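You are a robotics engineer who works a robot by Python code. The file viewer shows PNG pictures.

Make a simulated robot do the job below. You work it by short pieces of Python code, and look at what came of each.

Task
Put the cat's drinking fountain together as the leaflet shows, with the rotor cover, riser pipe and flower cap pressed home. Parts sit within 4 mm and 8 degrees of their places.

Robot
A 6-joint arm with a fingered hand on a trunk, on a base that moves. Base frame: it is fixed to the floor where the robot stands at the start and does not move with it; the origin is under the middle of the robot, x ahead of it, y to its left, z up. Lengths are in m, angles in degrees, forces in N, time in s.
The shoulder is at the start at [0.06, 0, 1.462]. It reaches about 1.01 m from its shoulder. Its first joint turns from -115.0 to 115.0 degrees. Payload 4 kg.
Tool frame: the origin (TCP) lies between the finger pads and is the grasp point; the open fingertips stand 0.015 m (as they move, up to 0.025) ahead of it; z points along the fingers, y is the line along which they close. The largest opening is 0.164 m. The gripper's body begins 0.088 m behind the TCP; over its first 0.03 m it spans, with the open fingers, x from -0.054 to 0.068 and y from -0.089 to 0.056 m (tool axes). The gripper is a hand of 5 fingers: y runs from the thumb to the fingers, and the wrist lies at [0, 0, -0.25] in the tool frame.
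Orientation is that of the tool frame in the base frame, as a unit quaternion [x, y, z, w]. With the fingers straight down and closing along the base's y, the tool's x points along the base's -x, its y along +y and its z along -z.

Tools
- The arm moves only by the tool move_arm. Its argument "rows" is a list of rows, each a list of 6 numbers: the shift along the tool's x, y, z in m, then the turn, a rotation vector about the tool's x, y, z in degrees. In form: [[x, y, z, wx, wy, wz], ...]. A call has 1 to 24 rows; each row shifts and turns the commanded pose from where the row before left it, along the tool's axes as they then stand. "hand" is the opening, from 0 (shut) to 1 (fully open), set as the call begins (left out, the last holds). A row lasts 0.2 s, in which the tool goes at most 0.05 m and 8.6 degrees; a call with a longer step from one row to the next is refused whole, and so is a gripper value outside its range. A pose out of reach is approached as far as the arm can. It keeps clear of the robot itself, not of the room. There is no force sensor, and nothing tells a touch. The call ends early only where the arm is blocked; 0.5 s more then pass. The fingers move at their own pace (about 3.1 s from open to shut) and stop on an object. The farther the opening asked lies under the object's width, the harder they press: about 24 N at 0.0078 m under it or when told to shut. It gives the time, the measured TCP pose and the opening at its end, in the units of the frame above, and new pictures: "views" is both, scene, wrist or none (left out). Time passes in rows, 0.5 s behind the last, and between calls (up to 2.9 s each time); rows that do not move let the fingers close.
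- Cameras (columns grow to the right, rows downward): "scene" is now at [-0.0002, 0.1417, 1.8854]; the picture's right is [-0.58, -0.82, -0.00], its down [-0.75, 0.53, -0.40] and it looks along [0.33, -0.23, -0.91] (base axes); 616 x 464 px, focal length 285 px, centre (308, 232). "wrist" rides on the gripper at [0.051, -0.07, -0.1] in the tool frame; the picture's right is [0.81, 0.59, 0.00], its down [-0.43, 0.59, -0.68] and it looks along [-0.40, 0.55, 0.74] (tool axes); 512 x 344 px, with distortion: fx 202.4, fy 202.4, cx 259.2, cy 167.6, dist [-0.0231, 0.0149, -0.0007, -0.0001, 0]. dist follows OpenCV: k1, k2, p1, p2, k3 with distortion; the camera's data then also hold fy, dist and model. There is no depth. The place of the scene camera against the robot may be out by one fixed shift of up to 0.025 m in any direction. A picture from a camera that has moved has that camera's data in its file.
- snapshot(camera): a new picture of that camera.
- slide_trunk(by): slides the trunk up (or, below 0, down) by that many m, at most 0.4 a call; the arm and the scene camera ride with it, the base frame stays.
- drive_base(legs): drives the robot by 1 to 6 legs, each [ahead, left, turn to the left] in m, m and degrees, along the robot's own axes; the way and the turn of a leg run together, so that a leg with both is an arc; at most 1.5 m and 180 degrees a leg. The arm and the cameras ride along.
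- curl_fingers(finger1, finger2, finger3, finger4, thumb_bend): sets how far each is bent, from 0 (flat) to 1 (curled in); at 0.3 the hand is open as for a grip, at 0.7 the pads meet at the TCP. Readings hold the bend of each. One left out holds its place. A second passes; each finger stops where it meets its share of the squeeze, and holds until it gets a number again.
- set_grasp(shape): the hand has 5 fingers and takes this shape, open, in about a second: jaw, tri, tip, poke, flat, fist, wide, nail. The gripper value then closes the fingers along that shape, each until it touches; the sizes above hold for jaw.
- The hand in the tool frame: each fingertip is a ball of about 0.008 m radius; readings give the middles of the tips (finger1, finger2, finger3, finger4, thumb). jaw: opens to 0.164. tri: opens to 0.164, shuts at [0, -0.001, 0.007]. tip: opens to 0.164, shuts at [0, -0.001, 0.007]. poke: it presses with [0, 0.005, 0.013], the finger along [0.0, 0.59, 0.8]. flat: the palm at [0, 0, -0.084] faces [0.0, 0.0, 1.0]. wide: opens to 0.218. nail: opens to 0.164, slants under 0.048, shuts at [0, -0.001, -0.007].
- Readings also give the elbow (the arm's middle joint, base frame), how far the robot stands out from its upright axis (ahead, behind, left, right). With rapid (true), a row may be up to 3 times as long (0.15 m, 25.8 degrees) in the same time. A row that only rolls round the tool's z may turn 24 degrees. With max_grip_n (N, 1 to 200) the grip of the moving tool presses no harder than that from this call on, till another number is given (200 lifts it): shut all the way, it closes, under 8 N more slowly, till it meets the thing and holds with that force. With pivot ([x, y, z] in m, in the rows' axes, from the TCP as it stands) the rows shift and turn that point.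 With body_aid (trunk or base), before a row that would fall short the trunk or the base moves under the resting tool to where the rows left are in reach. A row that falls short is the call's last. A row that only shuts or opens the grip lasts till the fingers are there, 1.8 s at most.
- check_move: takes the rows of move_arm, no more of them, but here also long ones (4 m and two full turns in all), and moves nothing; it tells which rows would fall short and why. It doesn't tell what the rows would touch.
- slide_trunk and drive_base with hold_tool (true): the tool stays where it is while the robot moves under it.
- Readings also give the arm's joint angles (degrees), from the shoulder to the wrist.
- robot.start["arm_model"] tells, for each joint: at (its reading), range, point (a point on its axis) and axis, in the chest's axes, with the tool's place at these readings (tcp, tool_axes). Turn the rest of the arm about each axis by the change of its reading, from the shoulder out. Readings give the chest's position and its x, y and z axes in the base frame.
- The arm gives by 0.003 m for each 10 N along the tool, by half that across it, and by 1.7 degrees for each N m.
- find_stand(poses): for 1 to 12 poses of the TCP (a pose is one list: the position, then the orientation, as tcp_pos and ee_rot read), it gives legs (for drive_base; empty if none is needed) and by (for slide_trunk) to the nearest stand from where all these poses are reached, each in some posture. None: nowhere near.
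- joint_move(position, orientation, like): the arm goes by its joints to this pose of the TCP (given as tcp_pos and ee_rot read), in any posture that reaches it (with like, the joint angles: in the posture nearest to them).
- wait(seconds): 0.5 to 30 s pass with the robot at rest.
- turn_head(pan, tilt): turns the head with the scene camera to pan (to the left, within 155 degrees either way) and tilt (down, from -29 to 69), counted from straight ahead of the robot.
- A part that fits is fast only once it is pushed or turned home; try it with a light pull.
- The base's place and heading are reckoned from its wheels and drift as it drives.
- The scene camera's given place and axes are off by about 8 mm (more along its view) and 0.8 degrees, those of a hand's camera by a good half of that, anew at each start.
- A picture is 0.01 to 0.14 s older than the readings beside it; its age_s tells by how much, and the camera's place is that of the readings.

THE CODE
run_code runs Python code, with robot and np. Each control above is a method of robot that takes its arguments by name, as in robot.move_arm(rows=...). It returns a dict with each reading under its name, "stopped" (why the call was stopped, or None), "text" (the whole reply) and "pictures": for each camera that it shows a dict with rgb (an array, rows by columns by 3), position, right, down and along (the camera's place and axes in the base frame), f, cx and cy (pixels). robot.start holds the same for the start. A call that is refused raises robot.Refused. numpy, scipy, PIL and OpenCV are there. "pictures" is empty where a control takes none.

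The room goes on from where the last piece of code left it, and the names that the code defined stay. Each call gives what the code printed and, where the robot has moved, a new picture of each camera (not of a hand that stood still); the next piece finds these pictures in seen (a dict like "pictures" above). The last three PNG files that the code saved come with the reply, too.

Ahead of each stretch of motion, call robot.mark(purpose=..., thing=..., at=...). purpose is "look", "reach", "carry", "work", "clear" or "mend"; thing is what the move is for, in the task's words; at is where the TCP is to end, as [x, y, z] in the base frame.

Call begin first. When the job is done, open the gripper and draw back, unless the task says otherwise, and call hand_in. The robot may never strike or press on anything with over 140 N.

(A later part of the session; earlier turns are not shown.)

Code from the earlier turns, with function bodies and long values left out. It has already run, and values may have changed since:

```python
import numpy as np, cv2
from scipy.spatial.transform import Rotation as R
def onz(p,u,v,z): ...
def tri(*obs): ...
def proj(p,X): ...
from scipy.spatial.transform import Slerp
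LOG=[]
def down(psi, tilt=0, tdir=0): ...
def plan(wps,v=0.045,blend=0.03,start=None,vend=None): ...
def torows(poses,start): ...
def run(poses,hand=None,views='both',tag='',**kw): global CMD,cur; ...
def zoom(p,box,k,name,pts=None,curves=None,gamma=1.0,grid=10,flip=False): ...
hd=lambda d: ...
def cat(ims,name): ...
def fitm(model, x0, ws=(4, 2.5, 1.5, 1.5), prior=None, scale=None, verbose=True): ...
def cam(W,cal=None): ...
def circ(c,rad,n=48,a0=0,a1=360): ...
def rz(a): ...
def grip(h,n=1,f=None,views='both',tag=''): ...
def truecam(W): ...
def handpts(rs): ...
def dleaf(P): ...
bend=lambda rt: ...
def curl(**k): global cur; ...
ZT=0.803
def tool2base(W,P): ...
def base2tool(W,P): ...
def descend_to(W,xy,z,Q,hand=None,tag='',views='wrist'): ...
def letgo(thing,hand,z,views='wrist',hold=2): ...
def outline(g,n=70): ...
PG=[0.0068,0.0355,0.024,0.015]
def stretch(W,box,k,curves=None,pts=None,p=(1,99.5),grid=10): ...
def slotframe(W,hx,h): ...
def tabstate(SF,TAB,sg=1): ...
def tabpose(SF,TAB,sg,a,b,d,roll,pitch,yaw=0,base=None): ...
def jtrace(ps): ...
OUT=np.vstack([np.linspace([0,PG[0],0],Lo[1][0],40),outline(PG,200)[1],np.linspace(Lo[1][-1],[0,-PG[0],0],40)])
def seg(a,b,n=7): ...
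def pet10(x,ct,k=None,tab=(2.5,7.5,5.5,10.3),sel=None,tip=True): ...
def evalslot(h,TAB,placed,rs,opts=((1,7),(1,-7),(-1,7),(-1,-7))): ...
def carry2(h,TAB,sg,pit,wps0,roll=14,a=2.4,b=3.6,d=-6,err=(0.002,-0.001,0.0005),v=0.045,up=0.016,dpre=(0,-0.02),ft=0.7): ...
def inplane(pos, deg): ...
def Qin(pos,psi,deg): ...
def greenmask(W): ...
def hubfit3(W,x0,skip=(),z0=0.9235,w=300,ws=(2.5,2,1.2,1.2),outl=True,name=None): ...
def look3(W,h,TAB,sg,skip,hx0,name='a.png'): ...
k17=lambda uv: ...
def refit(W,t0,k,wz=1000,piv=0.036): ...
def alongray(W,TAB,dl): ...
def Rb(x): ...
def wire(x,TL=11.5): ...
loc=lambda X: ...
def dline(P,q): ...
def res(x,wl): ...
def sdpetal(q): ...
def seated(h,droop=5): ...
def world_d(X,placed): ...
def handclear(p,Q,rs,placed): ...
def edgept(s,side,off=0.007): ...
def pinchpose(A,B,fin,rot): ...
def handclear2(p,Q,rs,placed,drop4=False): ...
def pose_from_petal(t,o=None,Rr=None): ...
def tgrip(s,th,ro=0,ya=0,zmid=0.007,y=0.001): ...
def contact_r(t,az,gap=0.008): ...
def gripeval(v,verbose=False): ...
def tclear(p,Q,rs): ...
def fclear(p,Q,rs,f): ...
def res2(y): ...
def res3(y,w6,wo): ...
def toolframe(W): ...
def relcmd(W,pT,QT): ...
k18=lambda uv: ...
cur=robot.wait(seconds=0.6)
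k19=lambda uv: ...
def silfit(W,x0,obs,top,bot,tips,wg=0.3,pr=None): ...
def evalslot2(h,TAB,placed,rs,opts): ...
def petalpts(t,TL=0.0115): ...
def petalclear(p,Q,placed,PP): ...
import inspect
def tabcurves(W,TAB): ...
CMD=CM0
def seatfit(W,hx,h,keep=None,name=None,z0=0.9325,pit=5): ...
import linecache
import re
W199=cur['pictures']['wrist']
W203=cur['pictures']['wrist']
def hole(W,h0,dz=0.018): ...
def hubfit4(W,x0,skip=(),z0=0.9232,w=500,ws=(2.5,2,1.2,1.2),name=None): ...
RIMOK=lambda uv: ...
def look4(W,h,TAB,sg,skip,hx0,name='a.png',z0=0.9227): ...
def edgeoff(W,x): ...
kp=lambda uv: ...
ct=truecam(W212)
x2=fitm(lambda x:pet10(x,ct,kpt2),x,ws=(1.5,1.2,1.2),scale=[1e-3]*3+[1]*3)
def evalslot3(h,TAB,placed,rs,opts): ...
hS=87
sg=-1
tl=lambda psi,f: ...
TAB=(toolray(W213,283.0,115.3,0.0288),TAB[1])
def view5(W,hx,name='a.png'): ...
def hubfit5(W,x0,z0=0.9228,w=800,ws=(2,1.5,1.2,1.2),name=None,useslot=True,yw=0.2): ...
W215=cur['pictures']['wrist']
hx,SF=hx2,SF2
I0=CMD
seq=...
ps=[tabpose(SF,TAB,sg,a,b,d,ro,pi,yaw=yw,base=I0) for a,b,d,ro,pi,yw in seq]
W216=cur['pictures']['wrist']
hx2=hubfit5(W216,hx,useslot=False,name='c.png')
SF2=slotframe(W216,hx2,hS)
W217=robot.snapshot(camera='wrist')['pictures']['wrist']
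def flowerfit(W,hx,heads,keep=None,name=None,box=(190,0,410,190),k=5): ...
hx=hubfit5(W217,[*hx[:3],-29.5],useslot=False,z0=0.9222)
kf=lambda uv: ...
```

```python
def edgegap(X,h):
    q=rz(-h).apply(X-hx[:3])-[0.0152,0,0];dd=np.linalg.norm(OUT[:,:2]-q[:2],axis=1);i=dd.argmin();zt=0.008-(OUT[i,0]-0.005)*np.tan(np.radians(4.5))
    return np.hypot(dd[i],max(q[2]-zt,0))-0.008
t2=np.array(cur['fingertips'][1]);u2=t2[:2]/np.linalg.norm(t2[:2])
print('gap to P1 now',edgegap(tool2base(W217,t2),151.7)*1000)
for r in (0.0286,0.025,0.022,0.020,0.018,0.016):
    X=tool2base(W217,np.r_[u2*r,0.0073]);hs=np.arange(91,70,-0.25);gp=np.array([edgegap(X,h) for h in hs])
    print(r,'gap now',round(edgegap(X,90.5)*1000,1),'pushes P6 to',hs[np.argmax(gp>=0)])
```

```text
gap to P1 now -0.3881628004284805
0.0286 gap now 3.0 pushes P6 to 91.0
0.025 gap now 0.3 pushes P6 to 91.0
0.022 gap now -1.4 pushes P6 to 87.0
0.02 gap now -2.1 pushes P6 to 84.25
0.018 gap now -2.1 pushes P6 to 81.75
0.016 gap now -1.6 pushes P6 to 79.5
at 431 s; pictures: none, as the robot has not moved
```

```python
robot.mark(purpose='mend',thing='flower hub',at=[float(v) for v in CMD[0]])
curl(finger2=bend(0.0185))
W218=robot.snapshot(camera='wrist')['pictures']['wrist']
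print(np.array(cur['fingertips'])[[1,2,4]]*1000)
cat([stretch(W,(185,30,395,200),4,grid=10) for W in (W217,W218)],'b.png')
hx=hubfit5(W218,[*hx[:3],-34],useslot=False,z0=0.9222)
kf=lambda uv:(uv[:,1]>3)&(uv[:,0]<397)&~((uv[:,0]<242)&(uv[:,1]>100)&(uv[:,1]<150))&~((uv[:,0]>265)&(uv[:,0]<315)&(uv[:,1]>145))&(uv[:,1]<170)
F=flowerfit(W218,hx,[26,-34,-94,-154,146,85],kf,'a.png')
```

```text
t 432.2 bend [0.0, 0.63, 0.6, 0.3, 0.6] tips r [117.8  20.1  28.8  89.7  30. ] z [-10.4   7.4   7.4   7.2   7.3]
[[ 11.7  16.3   7.4]
 [-17.3  23.    7.4]
 [  0.1 -30.    7.3]]
fit [  0.3208  -0.0052   0.9223 -34.    ] n 47 med res px 0.07
petal 26 root r,t,z [15.4  1.2  7.3] heading 27.1 droop 6.3 | by root 29.8
petal -34 root r,t,z [14.2 -0.8  5.2] heading -34.2 droop 5.1 | by root -36.3
petal -94 root r,t,z [16.5 -3.6  3.2] heading -94.1 droop 5.1 | by root -104.5
petal -154 root r,t,z [18.5 -1.3  5.6] heading -153.9 droop 3.2 | by root -157.6
petal 146 root r,t,z [16.8 -0.3  8.4] heading 146.1 droop 5.0 | by root 145.0
petal 85 root r,t,z [17.   2.   7.2] heading 85.5 droop 4.1 | by root 90.9
at 432 s; pictures: scene, wrist, b.png, a.png
```

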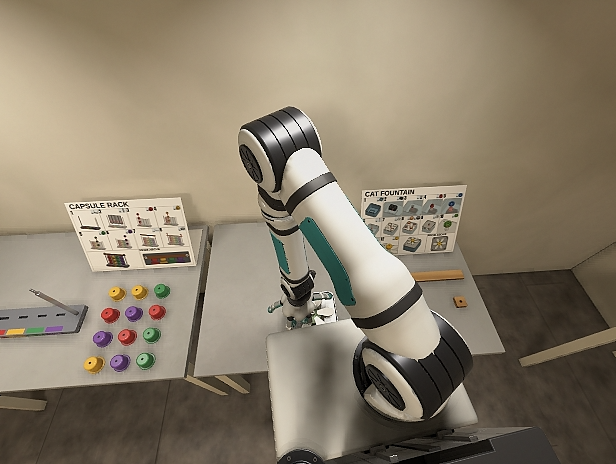

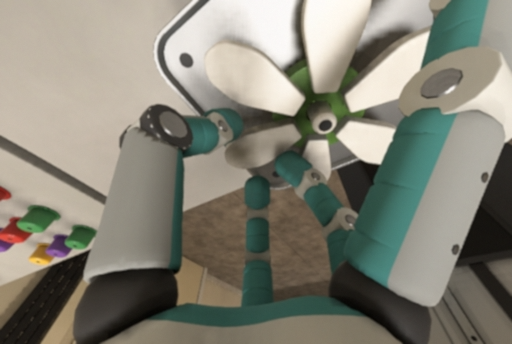

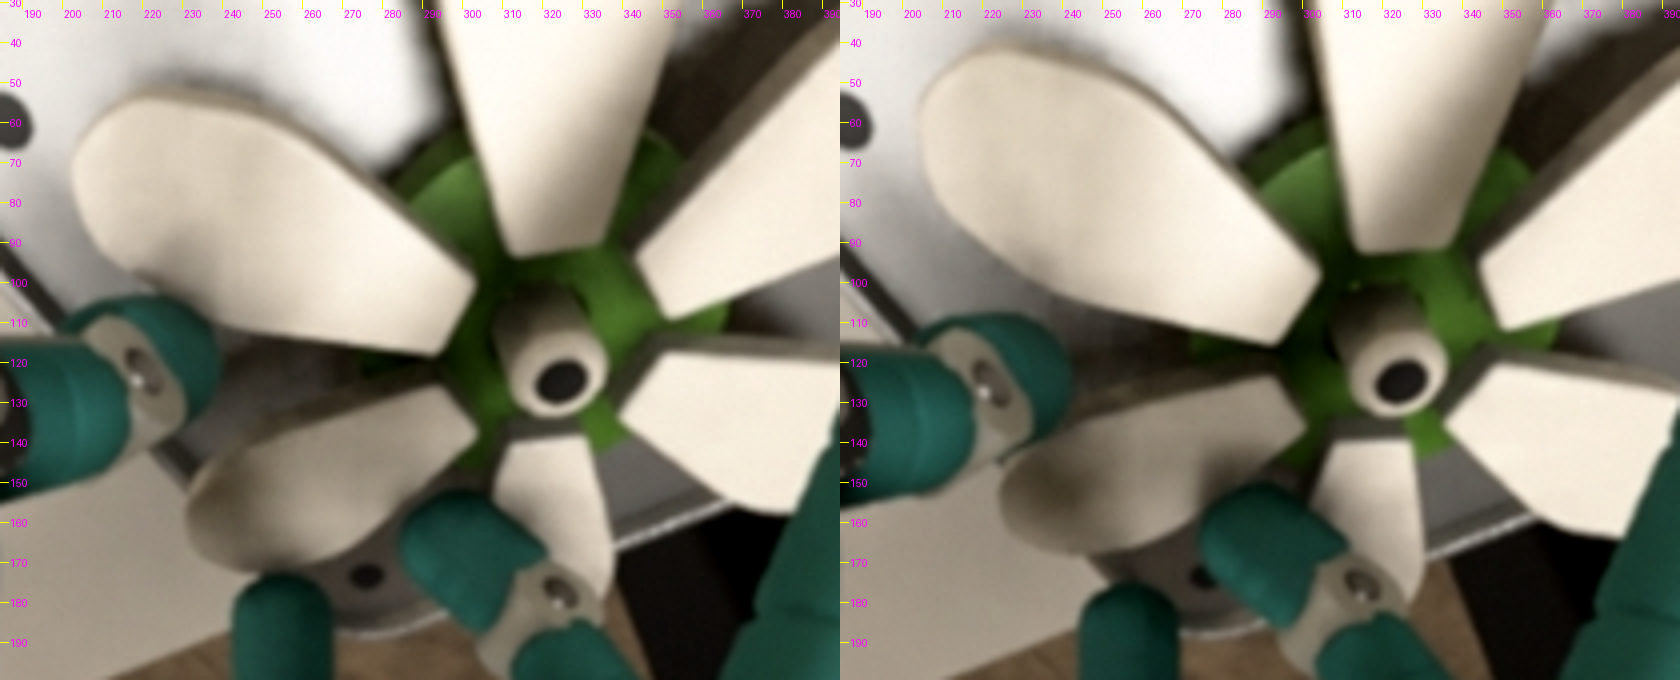

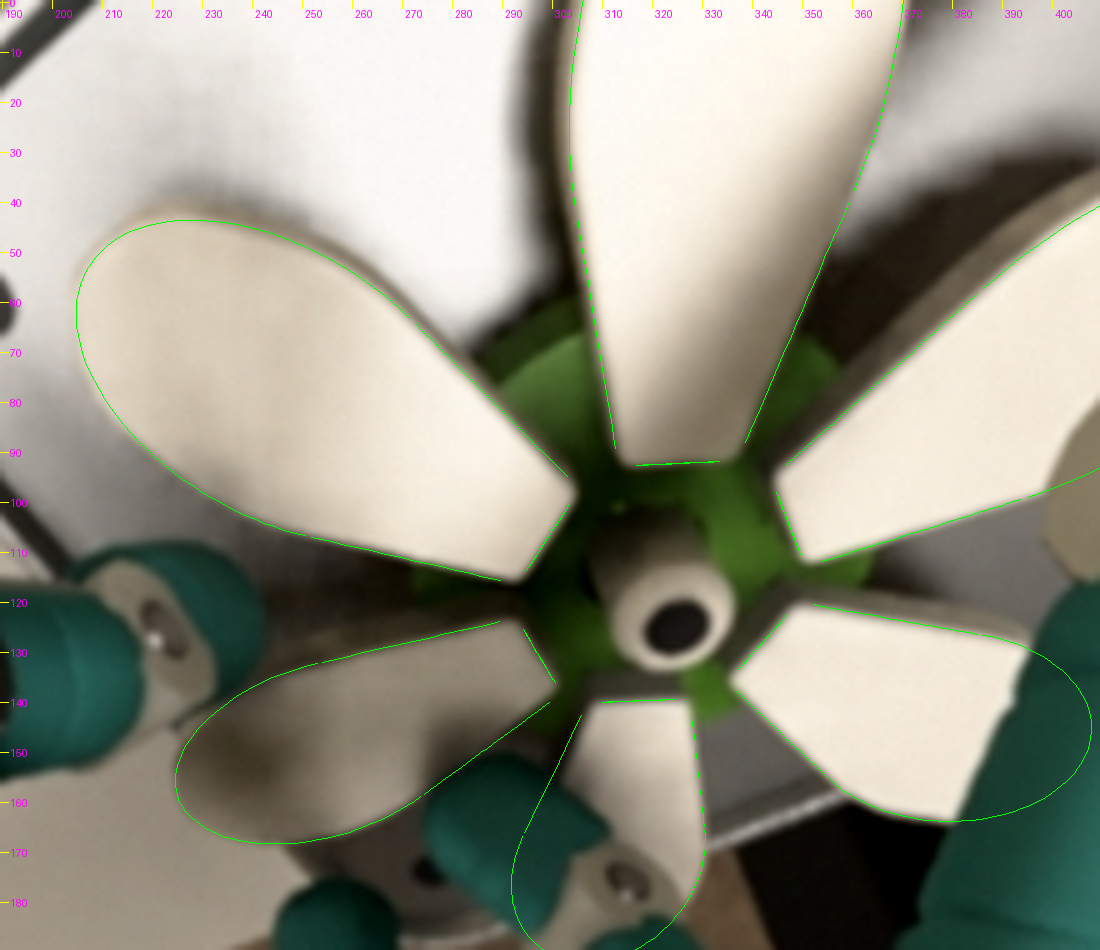

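```python
HX=np.array([0.3208,-0.0052,0.9228,-34.0]);PL=[-34,26,86,146,-94,-154]
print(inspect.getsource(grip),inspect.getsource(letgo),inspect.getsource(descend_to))
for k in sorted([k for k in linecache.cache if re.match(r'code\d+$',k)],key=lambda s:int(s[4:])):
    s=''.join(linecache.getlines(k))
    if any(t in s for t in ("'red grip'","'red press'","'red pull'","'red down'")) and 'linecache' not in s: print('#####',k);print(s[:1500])
C0=np.array([0.598,-0.137,0.812])
cand=[]
for nm,W in list(globals().items()):
    if re.match(r'W\d+$',nm) and isinstance(W,dict) and 'rgb' in W and W['rgb'].shape[1]==512:
        v=C0-W['position'];z=v@W['along']
        if z>0.03:
            uv=proj(W,C0)[0]
            if 20<uv[0]<492 and 20<uv[1]<324:
                px=W['rgb'][int(uv[1]),int(uv[0])].astype(int)
                if px[0]>px[2]+60: cand.append((np.linalg.norm(v),nm,uv,np.degrees(np.arcsin(-v[2]/np.linalg.norm(v)))))
cand.sort(key=lambda c:c[0]);print([(round(c[0],3),c[1],round(c[3])) for c in cand[:14]])
cat([zoom(globals()[c[1]],(c[2][0]-25,c[2][1]-25,c[2][0]+25,c[2][1]+25),6,None) for c in cand[:5]],'a.png')
```

```text
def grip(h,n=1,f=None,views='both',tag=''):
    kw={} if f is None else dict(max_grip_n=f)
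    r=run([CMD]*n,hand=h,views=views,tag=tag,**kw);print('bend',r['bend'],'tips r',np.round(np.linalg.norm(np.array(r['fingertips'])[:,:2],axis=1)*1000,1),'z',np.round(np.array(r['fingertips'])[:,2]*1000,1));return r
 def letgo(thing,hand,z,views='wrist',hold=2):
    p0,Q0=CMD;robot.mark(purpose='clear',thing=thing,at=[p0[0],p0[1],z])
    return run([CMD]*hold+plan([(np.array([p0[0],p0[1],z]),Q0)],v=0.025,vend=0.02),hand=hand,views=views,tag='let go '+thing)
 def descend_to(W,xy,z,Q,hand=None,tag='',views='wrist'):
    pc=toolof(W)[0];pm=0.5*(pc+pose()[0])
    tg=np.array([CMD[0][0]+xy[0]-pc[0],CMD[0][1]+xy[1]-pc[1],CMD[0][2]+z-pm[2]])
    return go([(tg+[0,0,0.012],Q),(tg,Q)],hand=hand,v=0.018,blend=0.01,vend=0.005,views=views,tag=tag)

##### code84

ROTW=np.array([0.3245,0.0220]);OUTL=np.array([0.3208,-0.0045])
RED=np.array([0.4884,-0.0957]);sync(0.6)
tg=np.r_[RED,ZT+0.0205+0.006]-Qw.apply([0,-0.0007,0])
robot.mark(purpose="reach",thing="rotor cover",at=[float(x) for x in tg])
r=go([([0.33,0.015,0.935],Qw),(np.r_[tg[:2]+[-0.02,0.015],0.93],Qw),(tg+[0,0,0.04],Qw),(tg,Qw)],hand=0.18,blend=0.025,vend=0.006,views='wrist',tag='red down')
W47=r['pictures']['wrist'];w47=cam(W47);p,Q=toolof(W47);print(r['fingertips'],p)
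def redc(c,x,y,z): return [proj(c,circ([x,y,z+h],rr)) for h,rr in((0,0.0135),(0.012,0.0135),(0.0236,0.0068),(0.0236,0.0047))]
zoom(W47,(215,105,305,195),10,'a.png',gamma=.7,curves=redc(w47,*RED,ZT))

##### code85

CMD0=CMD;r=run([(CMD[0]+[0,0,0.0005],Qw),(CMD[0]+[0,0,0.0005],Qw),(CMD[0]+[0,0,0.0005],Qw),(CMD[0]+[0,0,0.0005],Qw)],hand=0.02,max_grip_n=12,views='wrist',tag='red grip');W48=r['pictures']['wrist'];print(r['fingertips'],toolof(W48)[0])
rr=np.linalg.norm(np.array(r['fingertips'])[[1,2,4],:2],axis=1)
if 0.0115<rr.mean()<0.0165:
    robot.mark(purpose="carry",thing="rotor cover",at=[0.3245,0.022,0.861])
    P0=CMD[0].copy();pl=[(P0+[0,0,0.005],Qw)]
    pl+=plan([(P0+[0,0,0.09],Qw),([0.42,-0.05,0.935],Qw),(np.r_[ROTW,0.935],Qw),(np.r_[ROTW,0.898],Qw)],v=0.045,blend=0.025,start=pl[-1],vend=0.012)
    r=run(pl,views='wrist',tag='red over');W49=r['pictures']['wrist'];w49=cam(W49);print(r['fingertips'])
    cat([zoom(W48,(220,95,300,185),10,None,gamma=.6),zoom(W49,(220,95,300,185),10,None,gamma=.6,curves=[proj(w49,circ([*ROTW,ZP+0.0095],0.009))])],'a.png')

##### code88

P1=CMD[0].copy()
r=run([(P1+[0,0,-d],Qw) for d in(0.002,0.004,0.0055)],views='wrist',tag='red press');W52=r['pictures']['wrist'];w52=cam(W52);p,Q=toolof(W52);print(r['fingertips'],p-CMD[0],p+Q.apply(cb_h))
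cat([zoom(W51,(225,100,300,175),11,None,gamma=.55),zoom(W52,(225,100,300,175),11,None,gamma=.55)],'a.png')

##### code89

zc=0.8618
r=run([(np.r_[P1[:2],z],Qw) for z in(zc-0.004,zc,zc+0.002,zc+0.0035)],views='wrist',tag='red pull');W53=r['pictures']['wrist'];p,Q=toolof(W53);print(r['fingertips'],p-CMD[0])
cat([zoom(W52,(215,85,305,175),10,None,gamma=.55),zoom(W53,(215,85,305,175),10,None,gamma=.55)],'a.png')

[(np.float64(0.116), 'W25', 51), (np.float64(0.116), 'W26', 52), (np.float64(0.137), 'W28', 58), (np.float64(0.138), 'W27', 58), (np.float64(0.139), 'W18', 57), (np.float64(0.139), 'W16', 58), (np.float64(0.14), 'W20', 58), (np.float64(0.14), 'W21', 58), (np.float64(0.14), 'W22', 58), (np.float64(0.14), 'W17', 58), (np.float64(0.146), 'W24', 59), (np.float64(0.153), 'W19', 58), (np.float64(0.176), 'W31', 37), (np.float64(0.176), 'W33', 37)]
at 432 s; pictures: a.png
```

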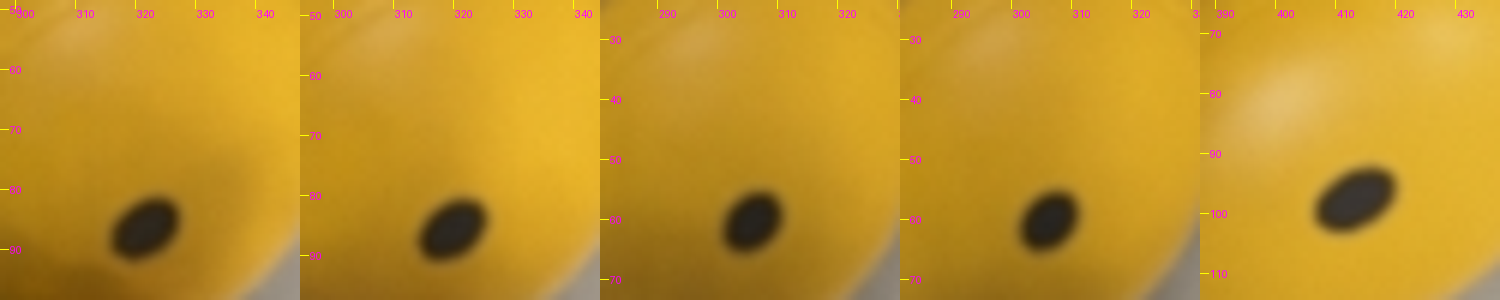

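```python
sel=['W25','W28','W18','W31','W33']+[c[1] for c in cand[14:] if c[3]<34][:3]
print(sel,[(round(float(c[0]),2),c[1],round(c[3])) for c in cand[14:40]])
ims=[]
for nm in sel:
    W=globals()[nm];uv=proj(W,C0)[0];d=np.linalg.norm(C0-W['position']);hw=int(0.032*202/d)+2
    ims.append(zoom(W,(uv[0]-hw,uv[1]-hw,uv[0]+hw,uv[1]+hw),max(2,int(200/hw)),None).resize((400,400)))
cat(ims[:4],'a.png');cat(ims[4:],'b.png')
# leaflet step 12 / finished view
cat([zoom(W199,(185,215,265,300),7,None),zoom(W203,(180,205,260,290),7,None)],'c.png')
```

```text
['W25', 'W28', 'W18', 'W31', 'W33', 'W97', 'W113', 'W114'] [(0.18, 'W32', 37), (0.19, 'W30', 41), (0.2, 'W15', 69), (0.22, 'W97', 30), (0.24, 'W96', 36), (0.3, 'W113', 23), (0.3, 'W114', 22), (0.31, 'W4', 45), (0.32, 'W112', 28), (0.35, 'W128', 20), (0.35, 'W130', 24), (0.36, 'W127', 25), (0.38, 'W174', 33), (0.39, 'W173', 34), (0.4, 'W148', 18), (0.4, 'W147', 18), (0.4, 'W149', 18), (0.4, 'W150', 18), (0.4, 'W151', 18), (0.4, 'W152', 18), (0.4, 'W146', 21), (0.41, 'W153', 22), (0.41, 'W12', 19), (0.41, 'W182', 34), (0.42, 'W106', 29), (0.43, 'W181', 35)]
at 432 s; pictures: a.png, b.png, c.png
```

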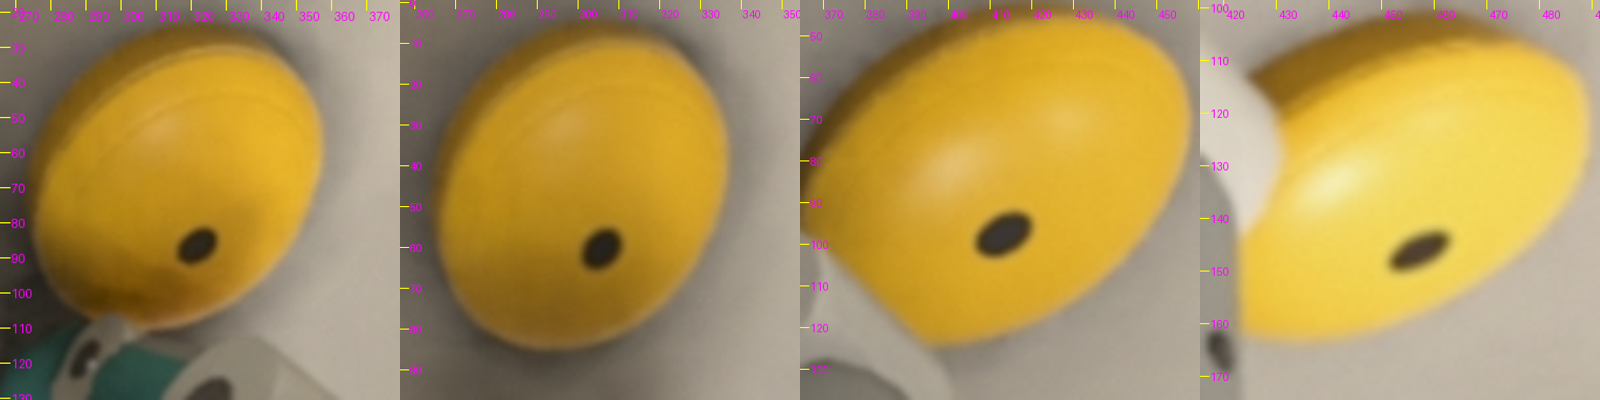

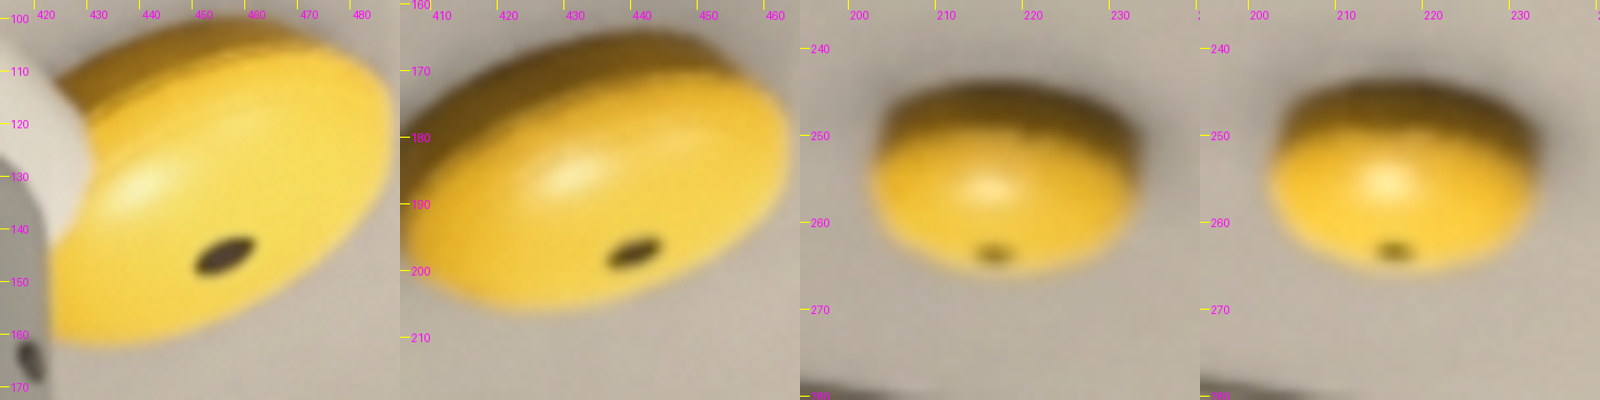

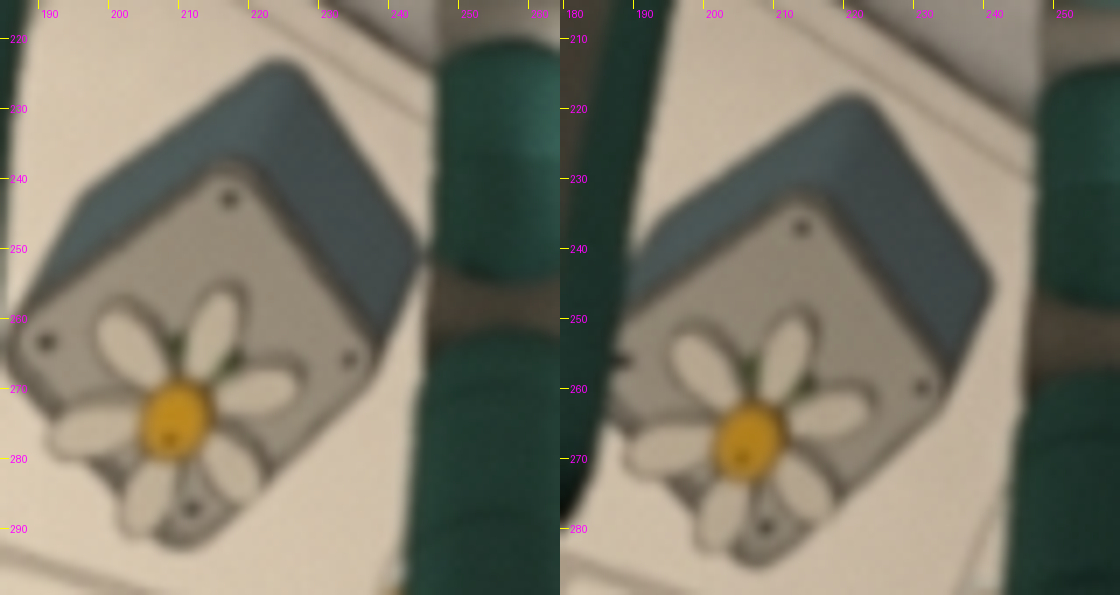

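```python
def capm(c,x,y,z,Rc,hs,H,rh=0.0026,keep=None):
    h=hd(c['position']-[x,y,0])
    return [(c,circ([x,y,z],Rc,24,h-65,h+65),None,keep),(c,circ([x,y,z+hs],Rc,24,h-60,h+60),None,keep),(c,circ([x,y,z+H],rh,16),None,None),(c,np.vstack([circ([x,y,z+hs],Rc,8,h+85,h+115)]),None,keep),(c,np.vstack([circ([x,y,z+hs],Rc,8,h-115,h-85)]),None,keep)]
def holeuv(W):
    uv=proj(W,[0.598,-0.137,0.82])[0];a=W['rgb'][...,0].astype(float);u0,v0=int(uv[0]),int(uv[1]);d=np.linalg.norm(C0-W['position']);k=int(0.008*202/d)+2
    s=a[v0-k:v0+k+1,u0-k:u0+k+1];w=np.clip((np.median(s)+s.min())/2-s,0,None);V,U=np.mgrid[v0-k:v0+k+1,u0-k:u0+k+1];return (w*U).sum()/w.sum(),(w*V).sum()/w.sum()
names=['W25','W28','W18','W31','W97','W113','W114','W15']
obs=[(cam(globals()[n]),*holeuv(globals()[n])) for n in names]
Xh,er=tri(*obs);print(Xh,er)
ims=[]
for n in names[:6]:
    W=globals()[n];c=cam(W);p0=onz(c,*holeuv(W),Xh[2])
    kp_={'W25':lambda uv:uv[:,1]<100,'W18':lambda uv:(uv[:,0]>372)&(uv[:,1]<100),'W31':lambda uv:uv[:,0]>434}.get(n)
    x=fitm(lambda x:capm(c,x[0],x[1],Xh[2]-x[4],x[2],x[3],x[4],keep=kp_),[p0[0],p0[1],0.021,0.009,0.018],ws=(4,2.5,1.5,1.2),verbose=False,scale=[1e-3]*5);print(n,np.round(x*1000,1))
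    uv=proj(W,C0)[0];d=np.linalg.norm(C0-W['position']);hw=int(0.034*202/d)+2
    ims.append(zoom(W,(uv[0]-hw,uv[1]-hw,uv[0]+hw,uv[1]+hw),max(2,int(250/hw)),None,curves=[proj(c,P) for _,P,_,_ in capm(c,x[0],x[1],Xh[2]-x[4],x[2],x[3],x[4])]).resize((500,500)))
cat(ims[:3],'a.png');cat(ims[3:],'b.png')
print([ (n,np.round(onz(cam(globals()[n]),*holeuv(globals()[n]),Xh[2]),4)) for n in ('W181','W174')])
```

```text
[ 0.5968 -0.1366  0.8221] [0.0016, 0.0008, 0.0012, 0.0023, 0.002, 0.0033, 0.0027, 0.0005]
W25 [ 596.4 -134.5   20.2    6.6   16.3]
W28 [ 597.5 -136.1   20.5    6.7   16.5]
W18 [ 595.5 -137.    20.3    7.2   16.6]
W31 [ 592.9 -137.2   20.2    7.3   16.7]
W97 [ 592.6 -137.4   20.2    7.4   17.1]
W113 [ 596.9 -131.5   19.8    0.1   10.5]
[('W181', array([ 0.582 , -0.1451,  0.8221])), ('W174', array([ 0.5982, -0.1376,  0.8221]))]
at 432 s; pictures: a.png, b.png
```

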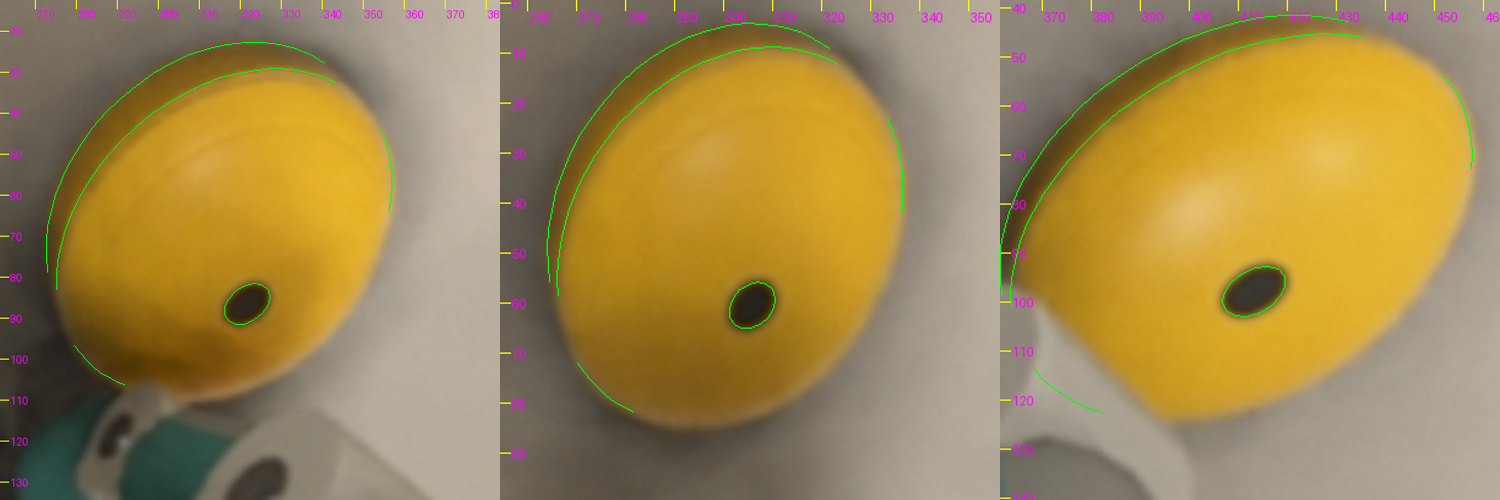

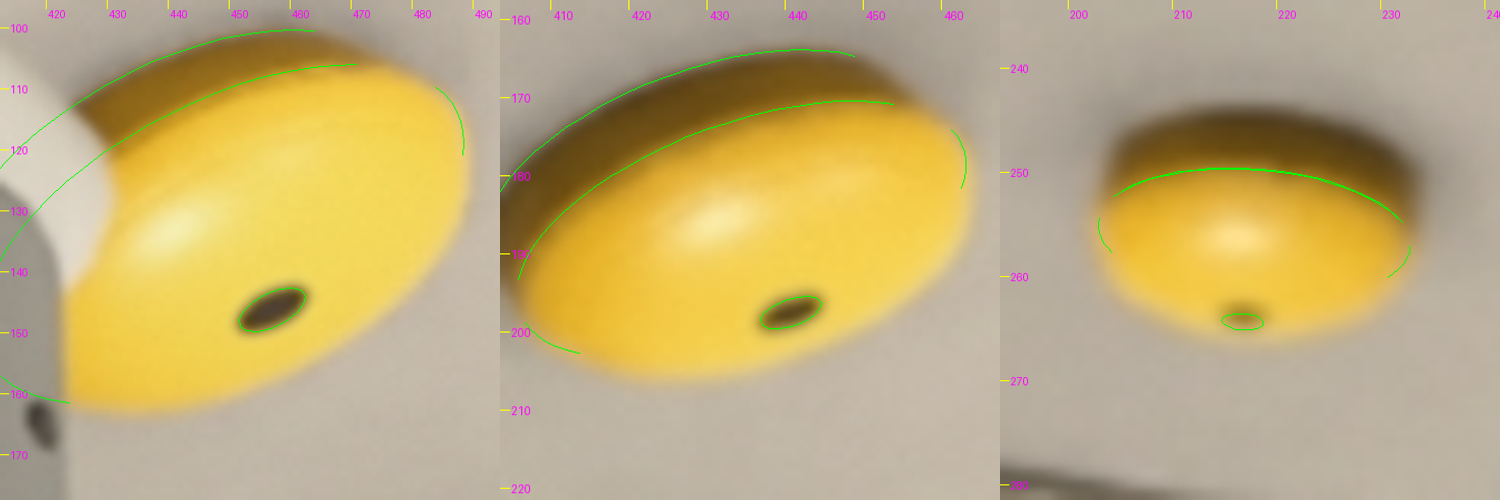

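```python
CAP=np.array([0.597,-0.1365]);p,Q=CMD
Qm=Slerp([0,1],R.concatenate([Q,down(78)]))(0.6);Qc=down(0)
tg=np.r_[CAP-[0.003,0],0.847]
st=(p+[0,0,0.008],Q)
wps=[(p+[0,0,0.018],Q),(p+[0.025,-0.012,0.033],Qm),(np.array([0.44,-0.03,0.975]),down(48)),(np.r_[tg[:2]+[-0.03,0.02],0.91],down(4)),(tg+[-0.003,0.002,0.025],Qc),(tg,Qc)]
ps=[st]+plan(wps,v=0.062,blend=0.015,vend=0.012,start=st)
print(len(ps),jtrace(ps));print(np.round([q[0] for q in ps],3))
rs2=[0.118,0.02,0.029,0.09,0.03]
for p_,Q_ in ps[:9]: print(min(handclear2(p_,Q_,rs2,PL).items(),key=lambda kv:kv[1][0]))
P_,Rr_=handpts([0.118,0.037,0.037,0.09,0.037]);print([int((dleaf(p_+Q_.apply(P_))-Rr_).min()*1000) for p_,Q_ in ps[-6:]+[(tg-[0,0,0.029],Qc)]])
print(robot.check_move(rows=torows(ps,CMD)[:24])['text'][:300])
```

```text
13 [[134, 1, -10, -152], [134, 1, -7, -151], [131, 0, -3, -146], [128, 0, 0, -140], [124, 0, 4, -133], [119, 0, 6, -126], [113, 0, 9, -120], [107, 0, 12, -112], [100, 0, 15, -104], [92, 0, 18, -97], [85, 0, 20, -95], [81, 0, 21, -95], [79, 0, 21, -95]]
[[ 0.322  0.043  0.952]
 [ 0.337  0.036  0.971]
 [ 0.368  0.017  0.976]
 [ 0.396 -0.001  0.976]
 [ 0.424 -0.02   0.975]
 [ 0.453 -0.039  0.968]
 [ 0.482 -0.059  0.953]
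 [ 0.511 -0.079  0.938]
 [ 0.54  -0.099  0.923]
 [ 0.569 -0.12   0.902]
 [ 0.587 -0.132  0.877]
 [ 0.593 -0.136  0.858]
 [ 0.594 -0.136  0.847]]
(86, (8.4, 2))
('pipe', (26.0, 2))
('pipe', (30.9, 2))
(26, (33.7, 2))
(-34, (40.9, 2))
(-34, (51.2, 2))
(-34, (63.9, 2))
('lid', (70.6, 1))
('lid', (62.0, 1))
[157, 123, 89, 65, 55, 51, 48]
every row is in reach
fingertips at the last pose, as now bent (base frame): [[0.485, -0.172, 0.856], [0.585, -0.119, 0.839], [0.614, -0.113, 0.839], [0.683, -0.164, 0.839], [0.597, -0.165, 0.839]]
at 432 s; pictures: scene, wrist
```

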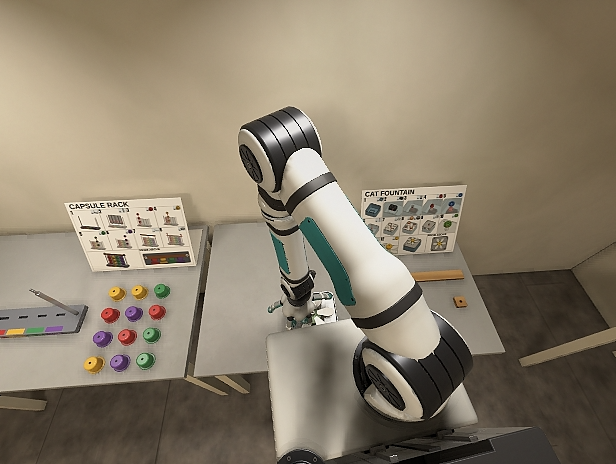

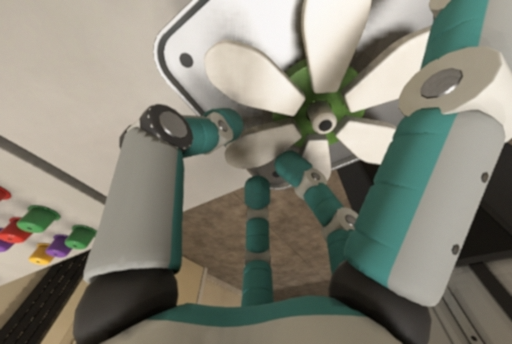

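```python
ps=[st,(p+[0.001,0,0.018],Q)]+ps[1:]
robot.mark(purpose='reach',thing='flower cap',at=[float(v) for v in ps[-1][0]])
run(ps,views='none',rapid=True,tag='cap hover')
curl(finger2=bend(0.034),finger3=bend(0.034),thumb_bend=bend(0.034))
W219=robot.snapshot(camera='wrist')['pictures']['wrist'];S219=robot.snapshot(camera='scene')['pictures']['scene']
print(np.array(cur['fingertips'])[[1,2,4]]*1000,cur['tcp_pos'])
def capT(c,x,keep=None,Rc=0.0205,hs=0.0072,H=0.0168,tilt=(0,0)):
    # cap in the tool frame; x = centre of its underside
    h=hd(c['position']-np.array(x[:3]));Rt=R.from_euler('yx',tilt,degrees=True);o=np.array(x[:3])
    f=lambda z,r,n,a=0,b=360:o+Rt.apply(circ([0,0,-z],r,n,a,b))
    return [(c,f(0,Rc,24,h-60,h+60),None,keep),(c,f(hs,Rc,24,h-55,h+55),None,keep),(c,f(H,0.0026,16),None,None),(c,f(hs,Rc,8,h+85,h+115),None,keep),(c,f(hs,Rc,8,h-115,h-85),None,keep)]
o=base2tool(W219,[*CAP,ZT]);print(o*1e3);ct=truecam(W219)
zoom(W219,(220,80,320,180),9,'a.png',curves=[proj(ct,P) for _,P,_,_ in capT(ct,o)])
zoom(S219,(280,285,345,335),14,'b.png',grid=10)
```

```text
t 435.4 tcp [ 0.5977 -0.1362  0.8463] err mm [ 3.7  0.3 -0.7] rot err [0.  0.1 0. ] w 0.0981 j [4.8, 80.4, 0.0, 78.4, 0.2, 21.2, -95.2] chest z 1.4393 stopped None
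t 436.7 bend [0.0, 0.6, 0.57, 0.3, 0.57] tips r [117.8  28.1  33.9  89.7  34.9] z [-10.4   7.3   6.6   7.2   7.4]
[[ 17.6  21.9   7.3]
 [-19.9  27.5   6.6]
 [ -1.1 -34.9   7.4]] [0.5976, -0.1359, 0.8466]
[-1.7662 -1.6304 43.1968]
at 437 s; pictures: scene, wrist, a.png, b.png
```

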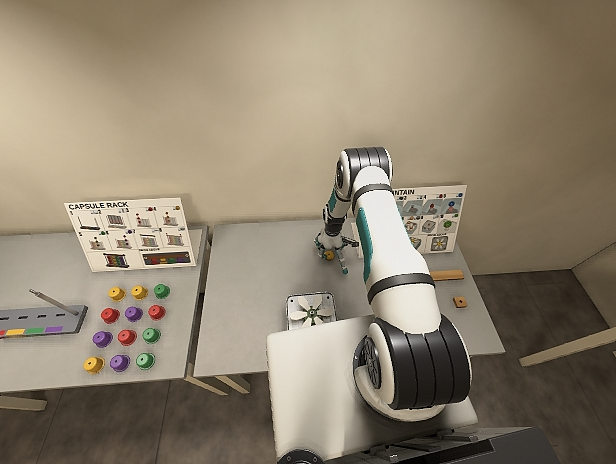

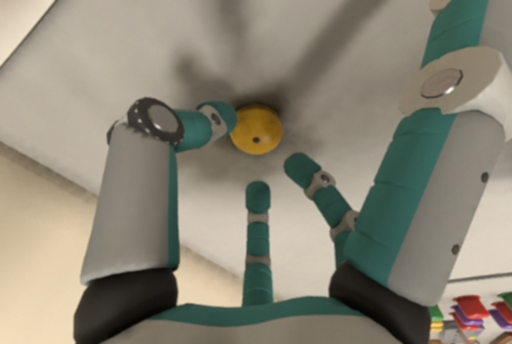

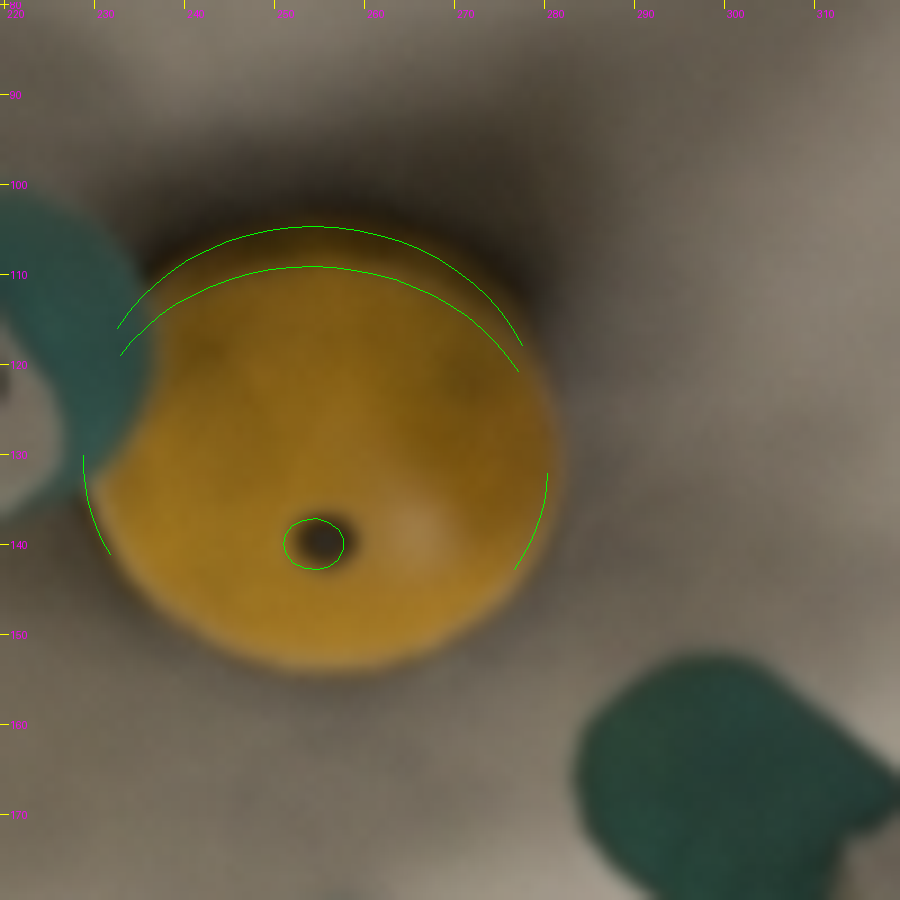

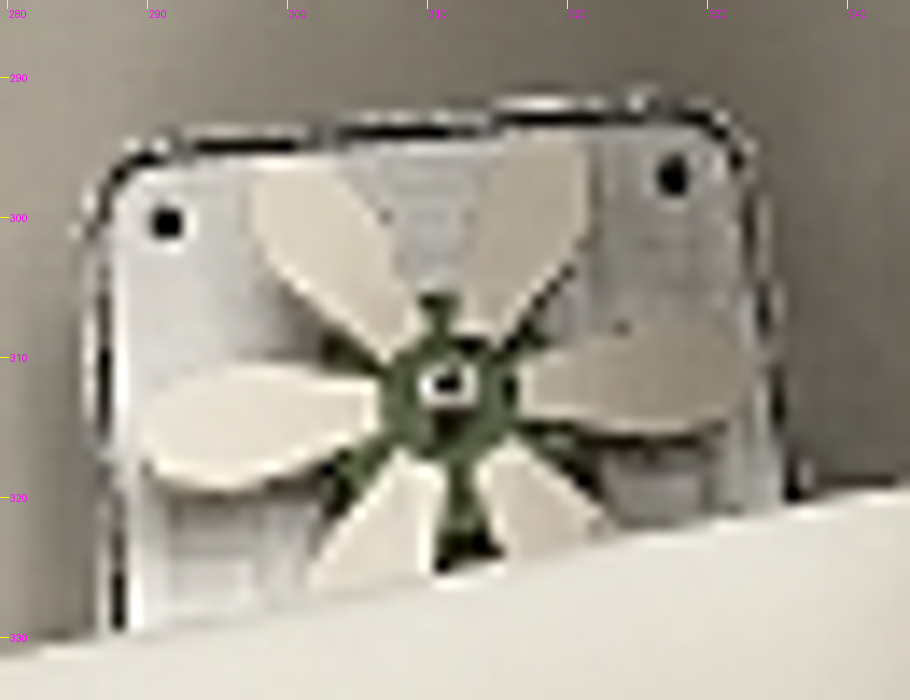

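```python
kc=lambda uv:uv[:,0]>240
xc=fitm(lambda x:capT(ct,x,kc),o,ws=(3,2,1.2,1.2),scale=[1e-3]*3,prior=lambda x:np.array([(x[2]-0.0434)*800]));print(xc*1e3)
p,Q=CMD;d=Q.apply([xc[0],xc[1]-0.0003,xc[2]-0.0162])
ps=[(p+d*[f1,f1,f2],Q) for f1,f2 in((0.7,0.3),(1,0.62),(1,0.85),(1,0.96),(1,1))]
robot.mark(purpose='reach',thing='flower cap',at=[float(v) for v in ps[-1][0]])
run(ps,views='wrist',tag='cap down',max_grip_n=16);W220=cur['pictures']['wrist'];ct=truecam(W220)
print(np.array(cur['fingertips'])[[1,2,4]]*1000)
xc2=fitm(lambda x:capT(ct,x,kc),[0,0.0003,0.0162],ws=(3,2,1.2,1.2),scale=[1e-3]*3,prior=lambda x:np.array([(x[2]-0.0162)*300]));print(xc2*1e3)
zoom(W220,(215,100,315,200),9,'a.png',curves=[proj(ct,P) for _,P,_,_ in capT(ct,xc2)])
```

```text
fit [-0.0005 -0.0016  0.0428] n 64 med res px 0.13
[-0.4769 -1.5896 42.8177]
t 438.0 tcp [ 0.5973 -0.1387  0.8203] err mm [ 2.8 -0.3 -0.1] rot err [-0.1  0.   0.1] w 0.0979 j [5.1, 84.5, 0.0, 74.4, 0.2, 21.0, -95.4] chest z 1.4393 stopped None
[[ 20.7  27.8   7.4]
 [-19.9  27.5   6.6]
 [ -1.1 -34.9   7.4]]
fit [-0.0003  0.0002  0.0154] n 63 med res px 0.09
[-0.2812  0.1836 15.3648]
at 438 s; pictures: scene, wrist, a.png
```

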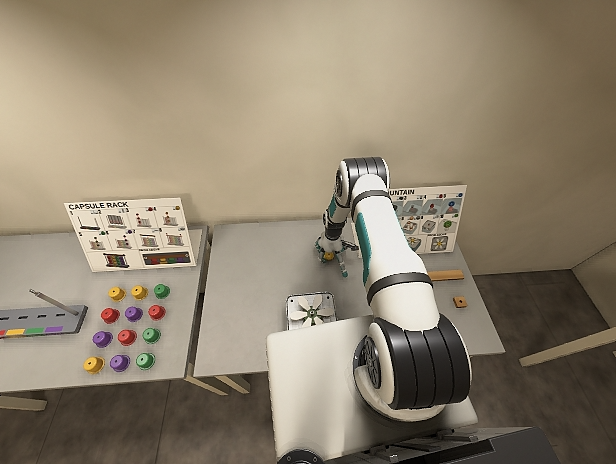

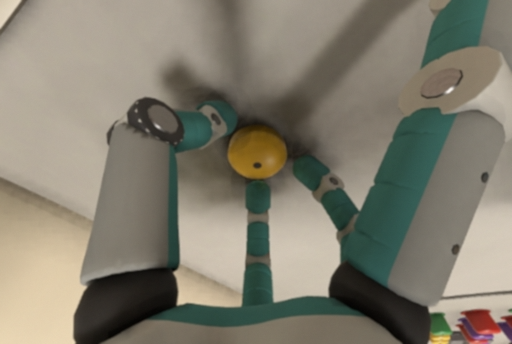

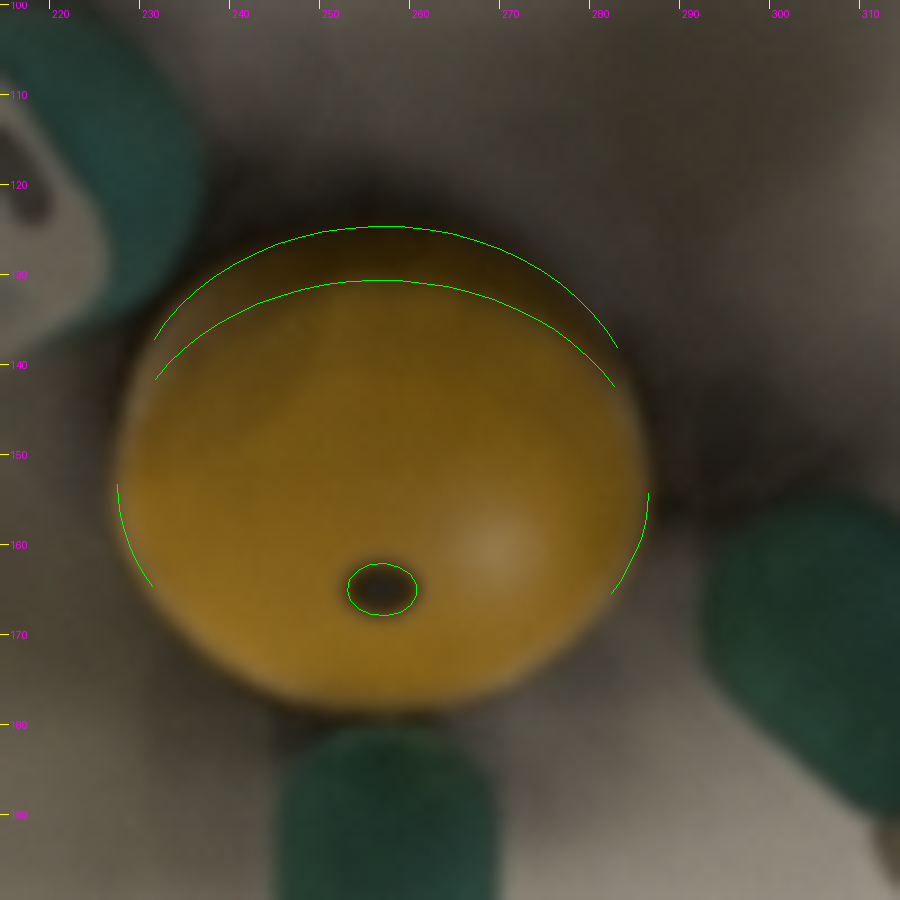

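```python
curl(finger2=bend(0.0215),finger3=bend(0.0215),thumb_bend=bend(0.0215))
W221=robot.snapshot(camera='wrist')['pictures']['wrist'];ct=truecam(W221)
print(np.array(cur['fingertips'])[[1,2,4]]*1000,cur['tcp_pos'])
kc=lambda uv:(uv[:,0]>246)&(uv[:,1]<152)
xc3=fitm(lambda x:capT(ct,x,kc),xc2,ws=(3,2,1.2,1.2),scale=[1e-3]*3,prior=lambda x:np.array([(x[2]-0.016)*300]));print(xc3*1e3)
zoom(W221,(215,100,315,200),9,'a.png',gamma=0.7,curves=[proj(ct,P) for _,P,_,_ in capT(ct,xc3)])
```

```text
t 439.2 bend [0.0, 0.61, 0.6, 0.3, 0.63] tips r [117.8  25.3  28.1  89.7  22.9] z [-10.4   7.7   8.6   7.2   7. ]
[[ 15.7  19.9   7.7]
 [-17.5  22.    8.6]
 [  0.6 -22.9   7. ]] [0.5964, -0.1387, 0.8211]
fit [ 0.0001 -0.0001  0.0166] n 48 med res px 0.08
[ 0.051  -0.0695 16.5975]
at 439 s; pictures: scene, wrist, a.png
```

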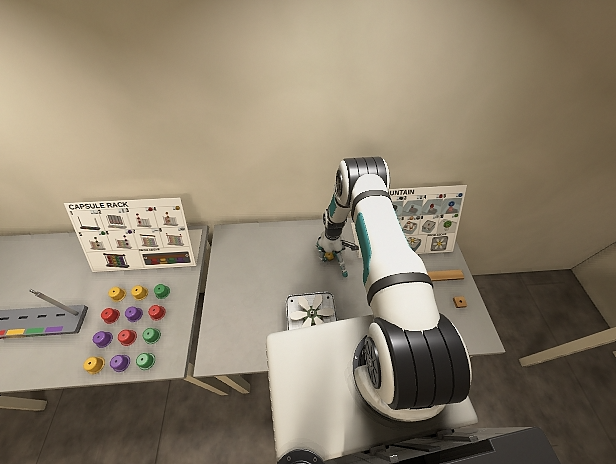

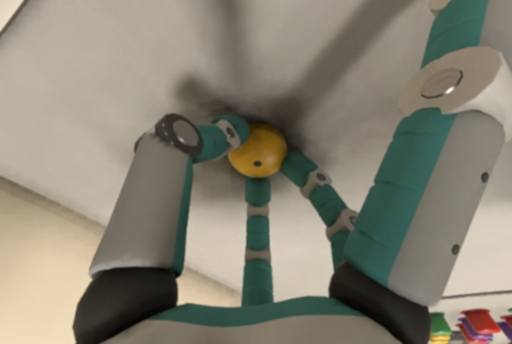

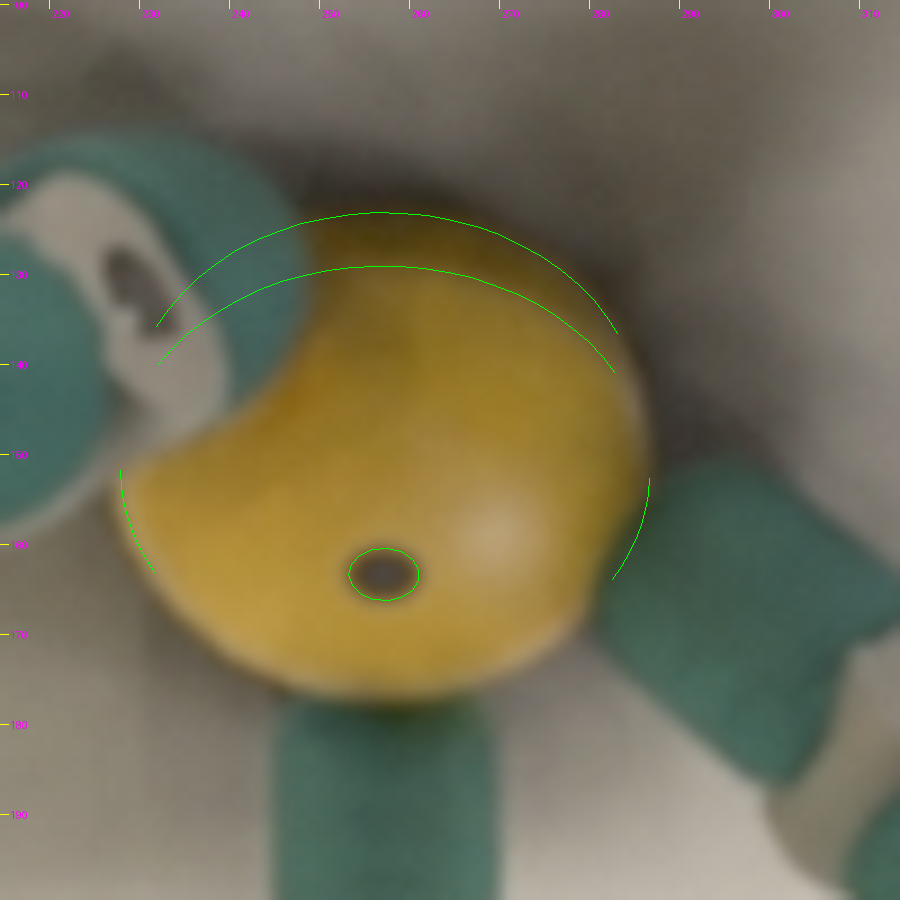

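```python
robot.mark(purpose='mend',thing='flower cap',at=[float(v) for v in CMD[0]-[0,0,0.003]])
curl(finger2=bend(0.0305),finger3=bend(0.0305),thumb_bend=bend(0.0305))
p,Q=CMD
run([(p-[0,0,0.0018],Q),(p-[0,0,0.0028],Q)],views='wrist',tag='cap down2');W222=cur['pictures']['wrist'];ct=truecam(W222)
print(np.array(cur['fingertips'])[[1,2,4]]*1000,cur['tcp_pos'])
kc=lambda uv:(uv[:,0]>243)
xc4=fitm(lambda x:capT(ct,x,kc),[0,0,0.0135],ws=(3,2,1.2,1.2),scale=[1e-3]*3,prior=lambda x:np.array([(x[2]-0.0135)*300]));print(xc4*1e3)
zoom(W222,(215,100,315,200),9,'a.png',gamma=0.7,curves=[proj(ct,P) for _,P,_,_ in capT(ct,xc4)])
```

```text
t 440.2 bend [0.0, 0.59, 0.59, 0.3, 0.59] tips r [117.8  30.4  29.8  89.7  31.2] z [-10.4   7.    7.8   7.2   7. ]
t 440.9 tcp [ 0.5976 -0.1376  0.8167] err mm [ 3.1  0.8 -0.9] rot err [-0.1  0.   0.1] w 0.098 j [5.0, 85.1, 0.0, 73.7, 0.2, 21.1, -95.4] chest z 1.4393 stopped None
[[ 18.4  24.2   7. ]
 [-17.6  24.4   6.4]
 [ -0.4 -31.2   7. ]] [0.5976, -0.1376, 0.8167]
fit [ 0.0019 -0.0031  0.0122] n 58 med res px 0.11
[ 1.9165 -3.0582 12.2   ]
at 441 s; pictures: scene, wrist, a.png
```

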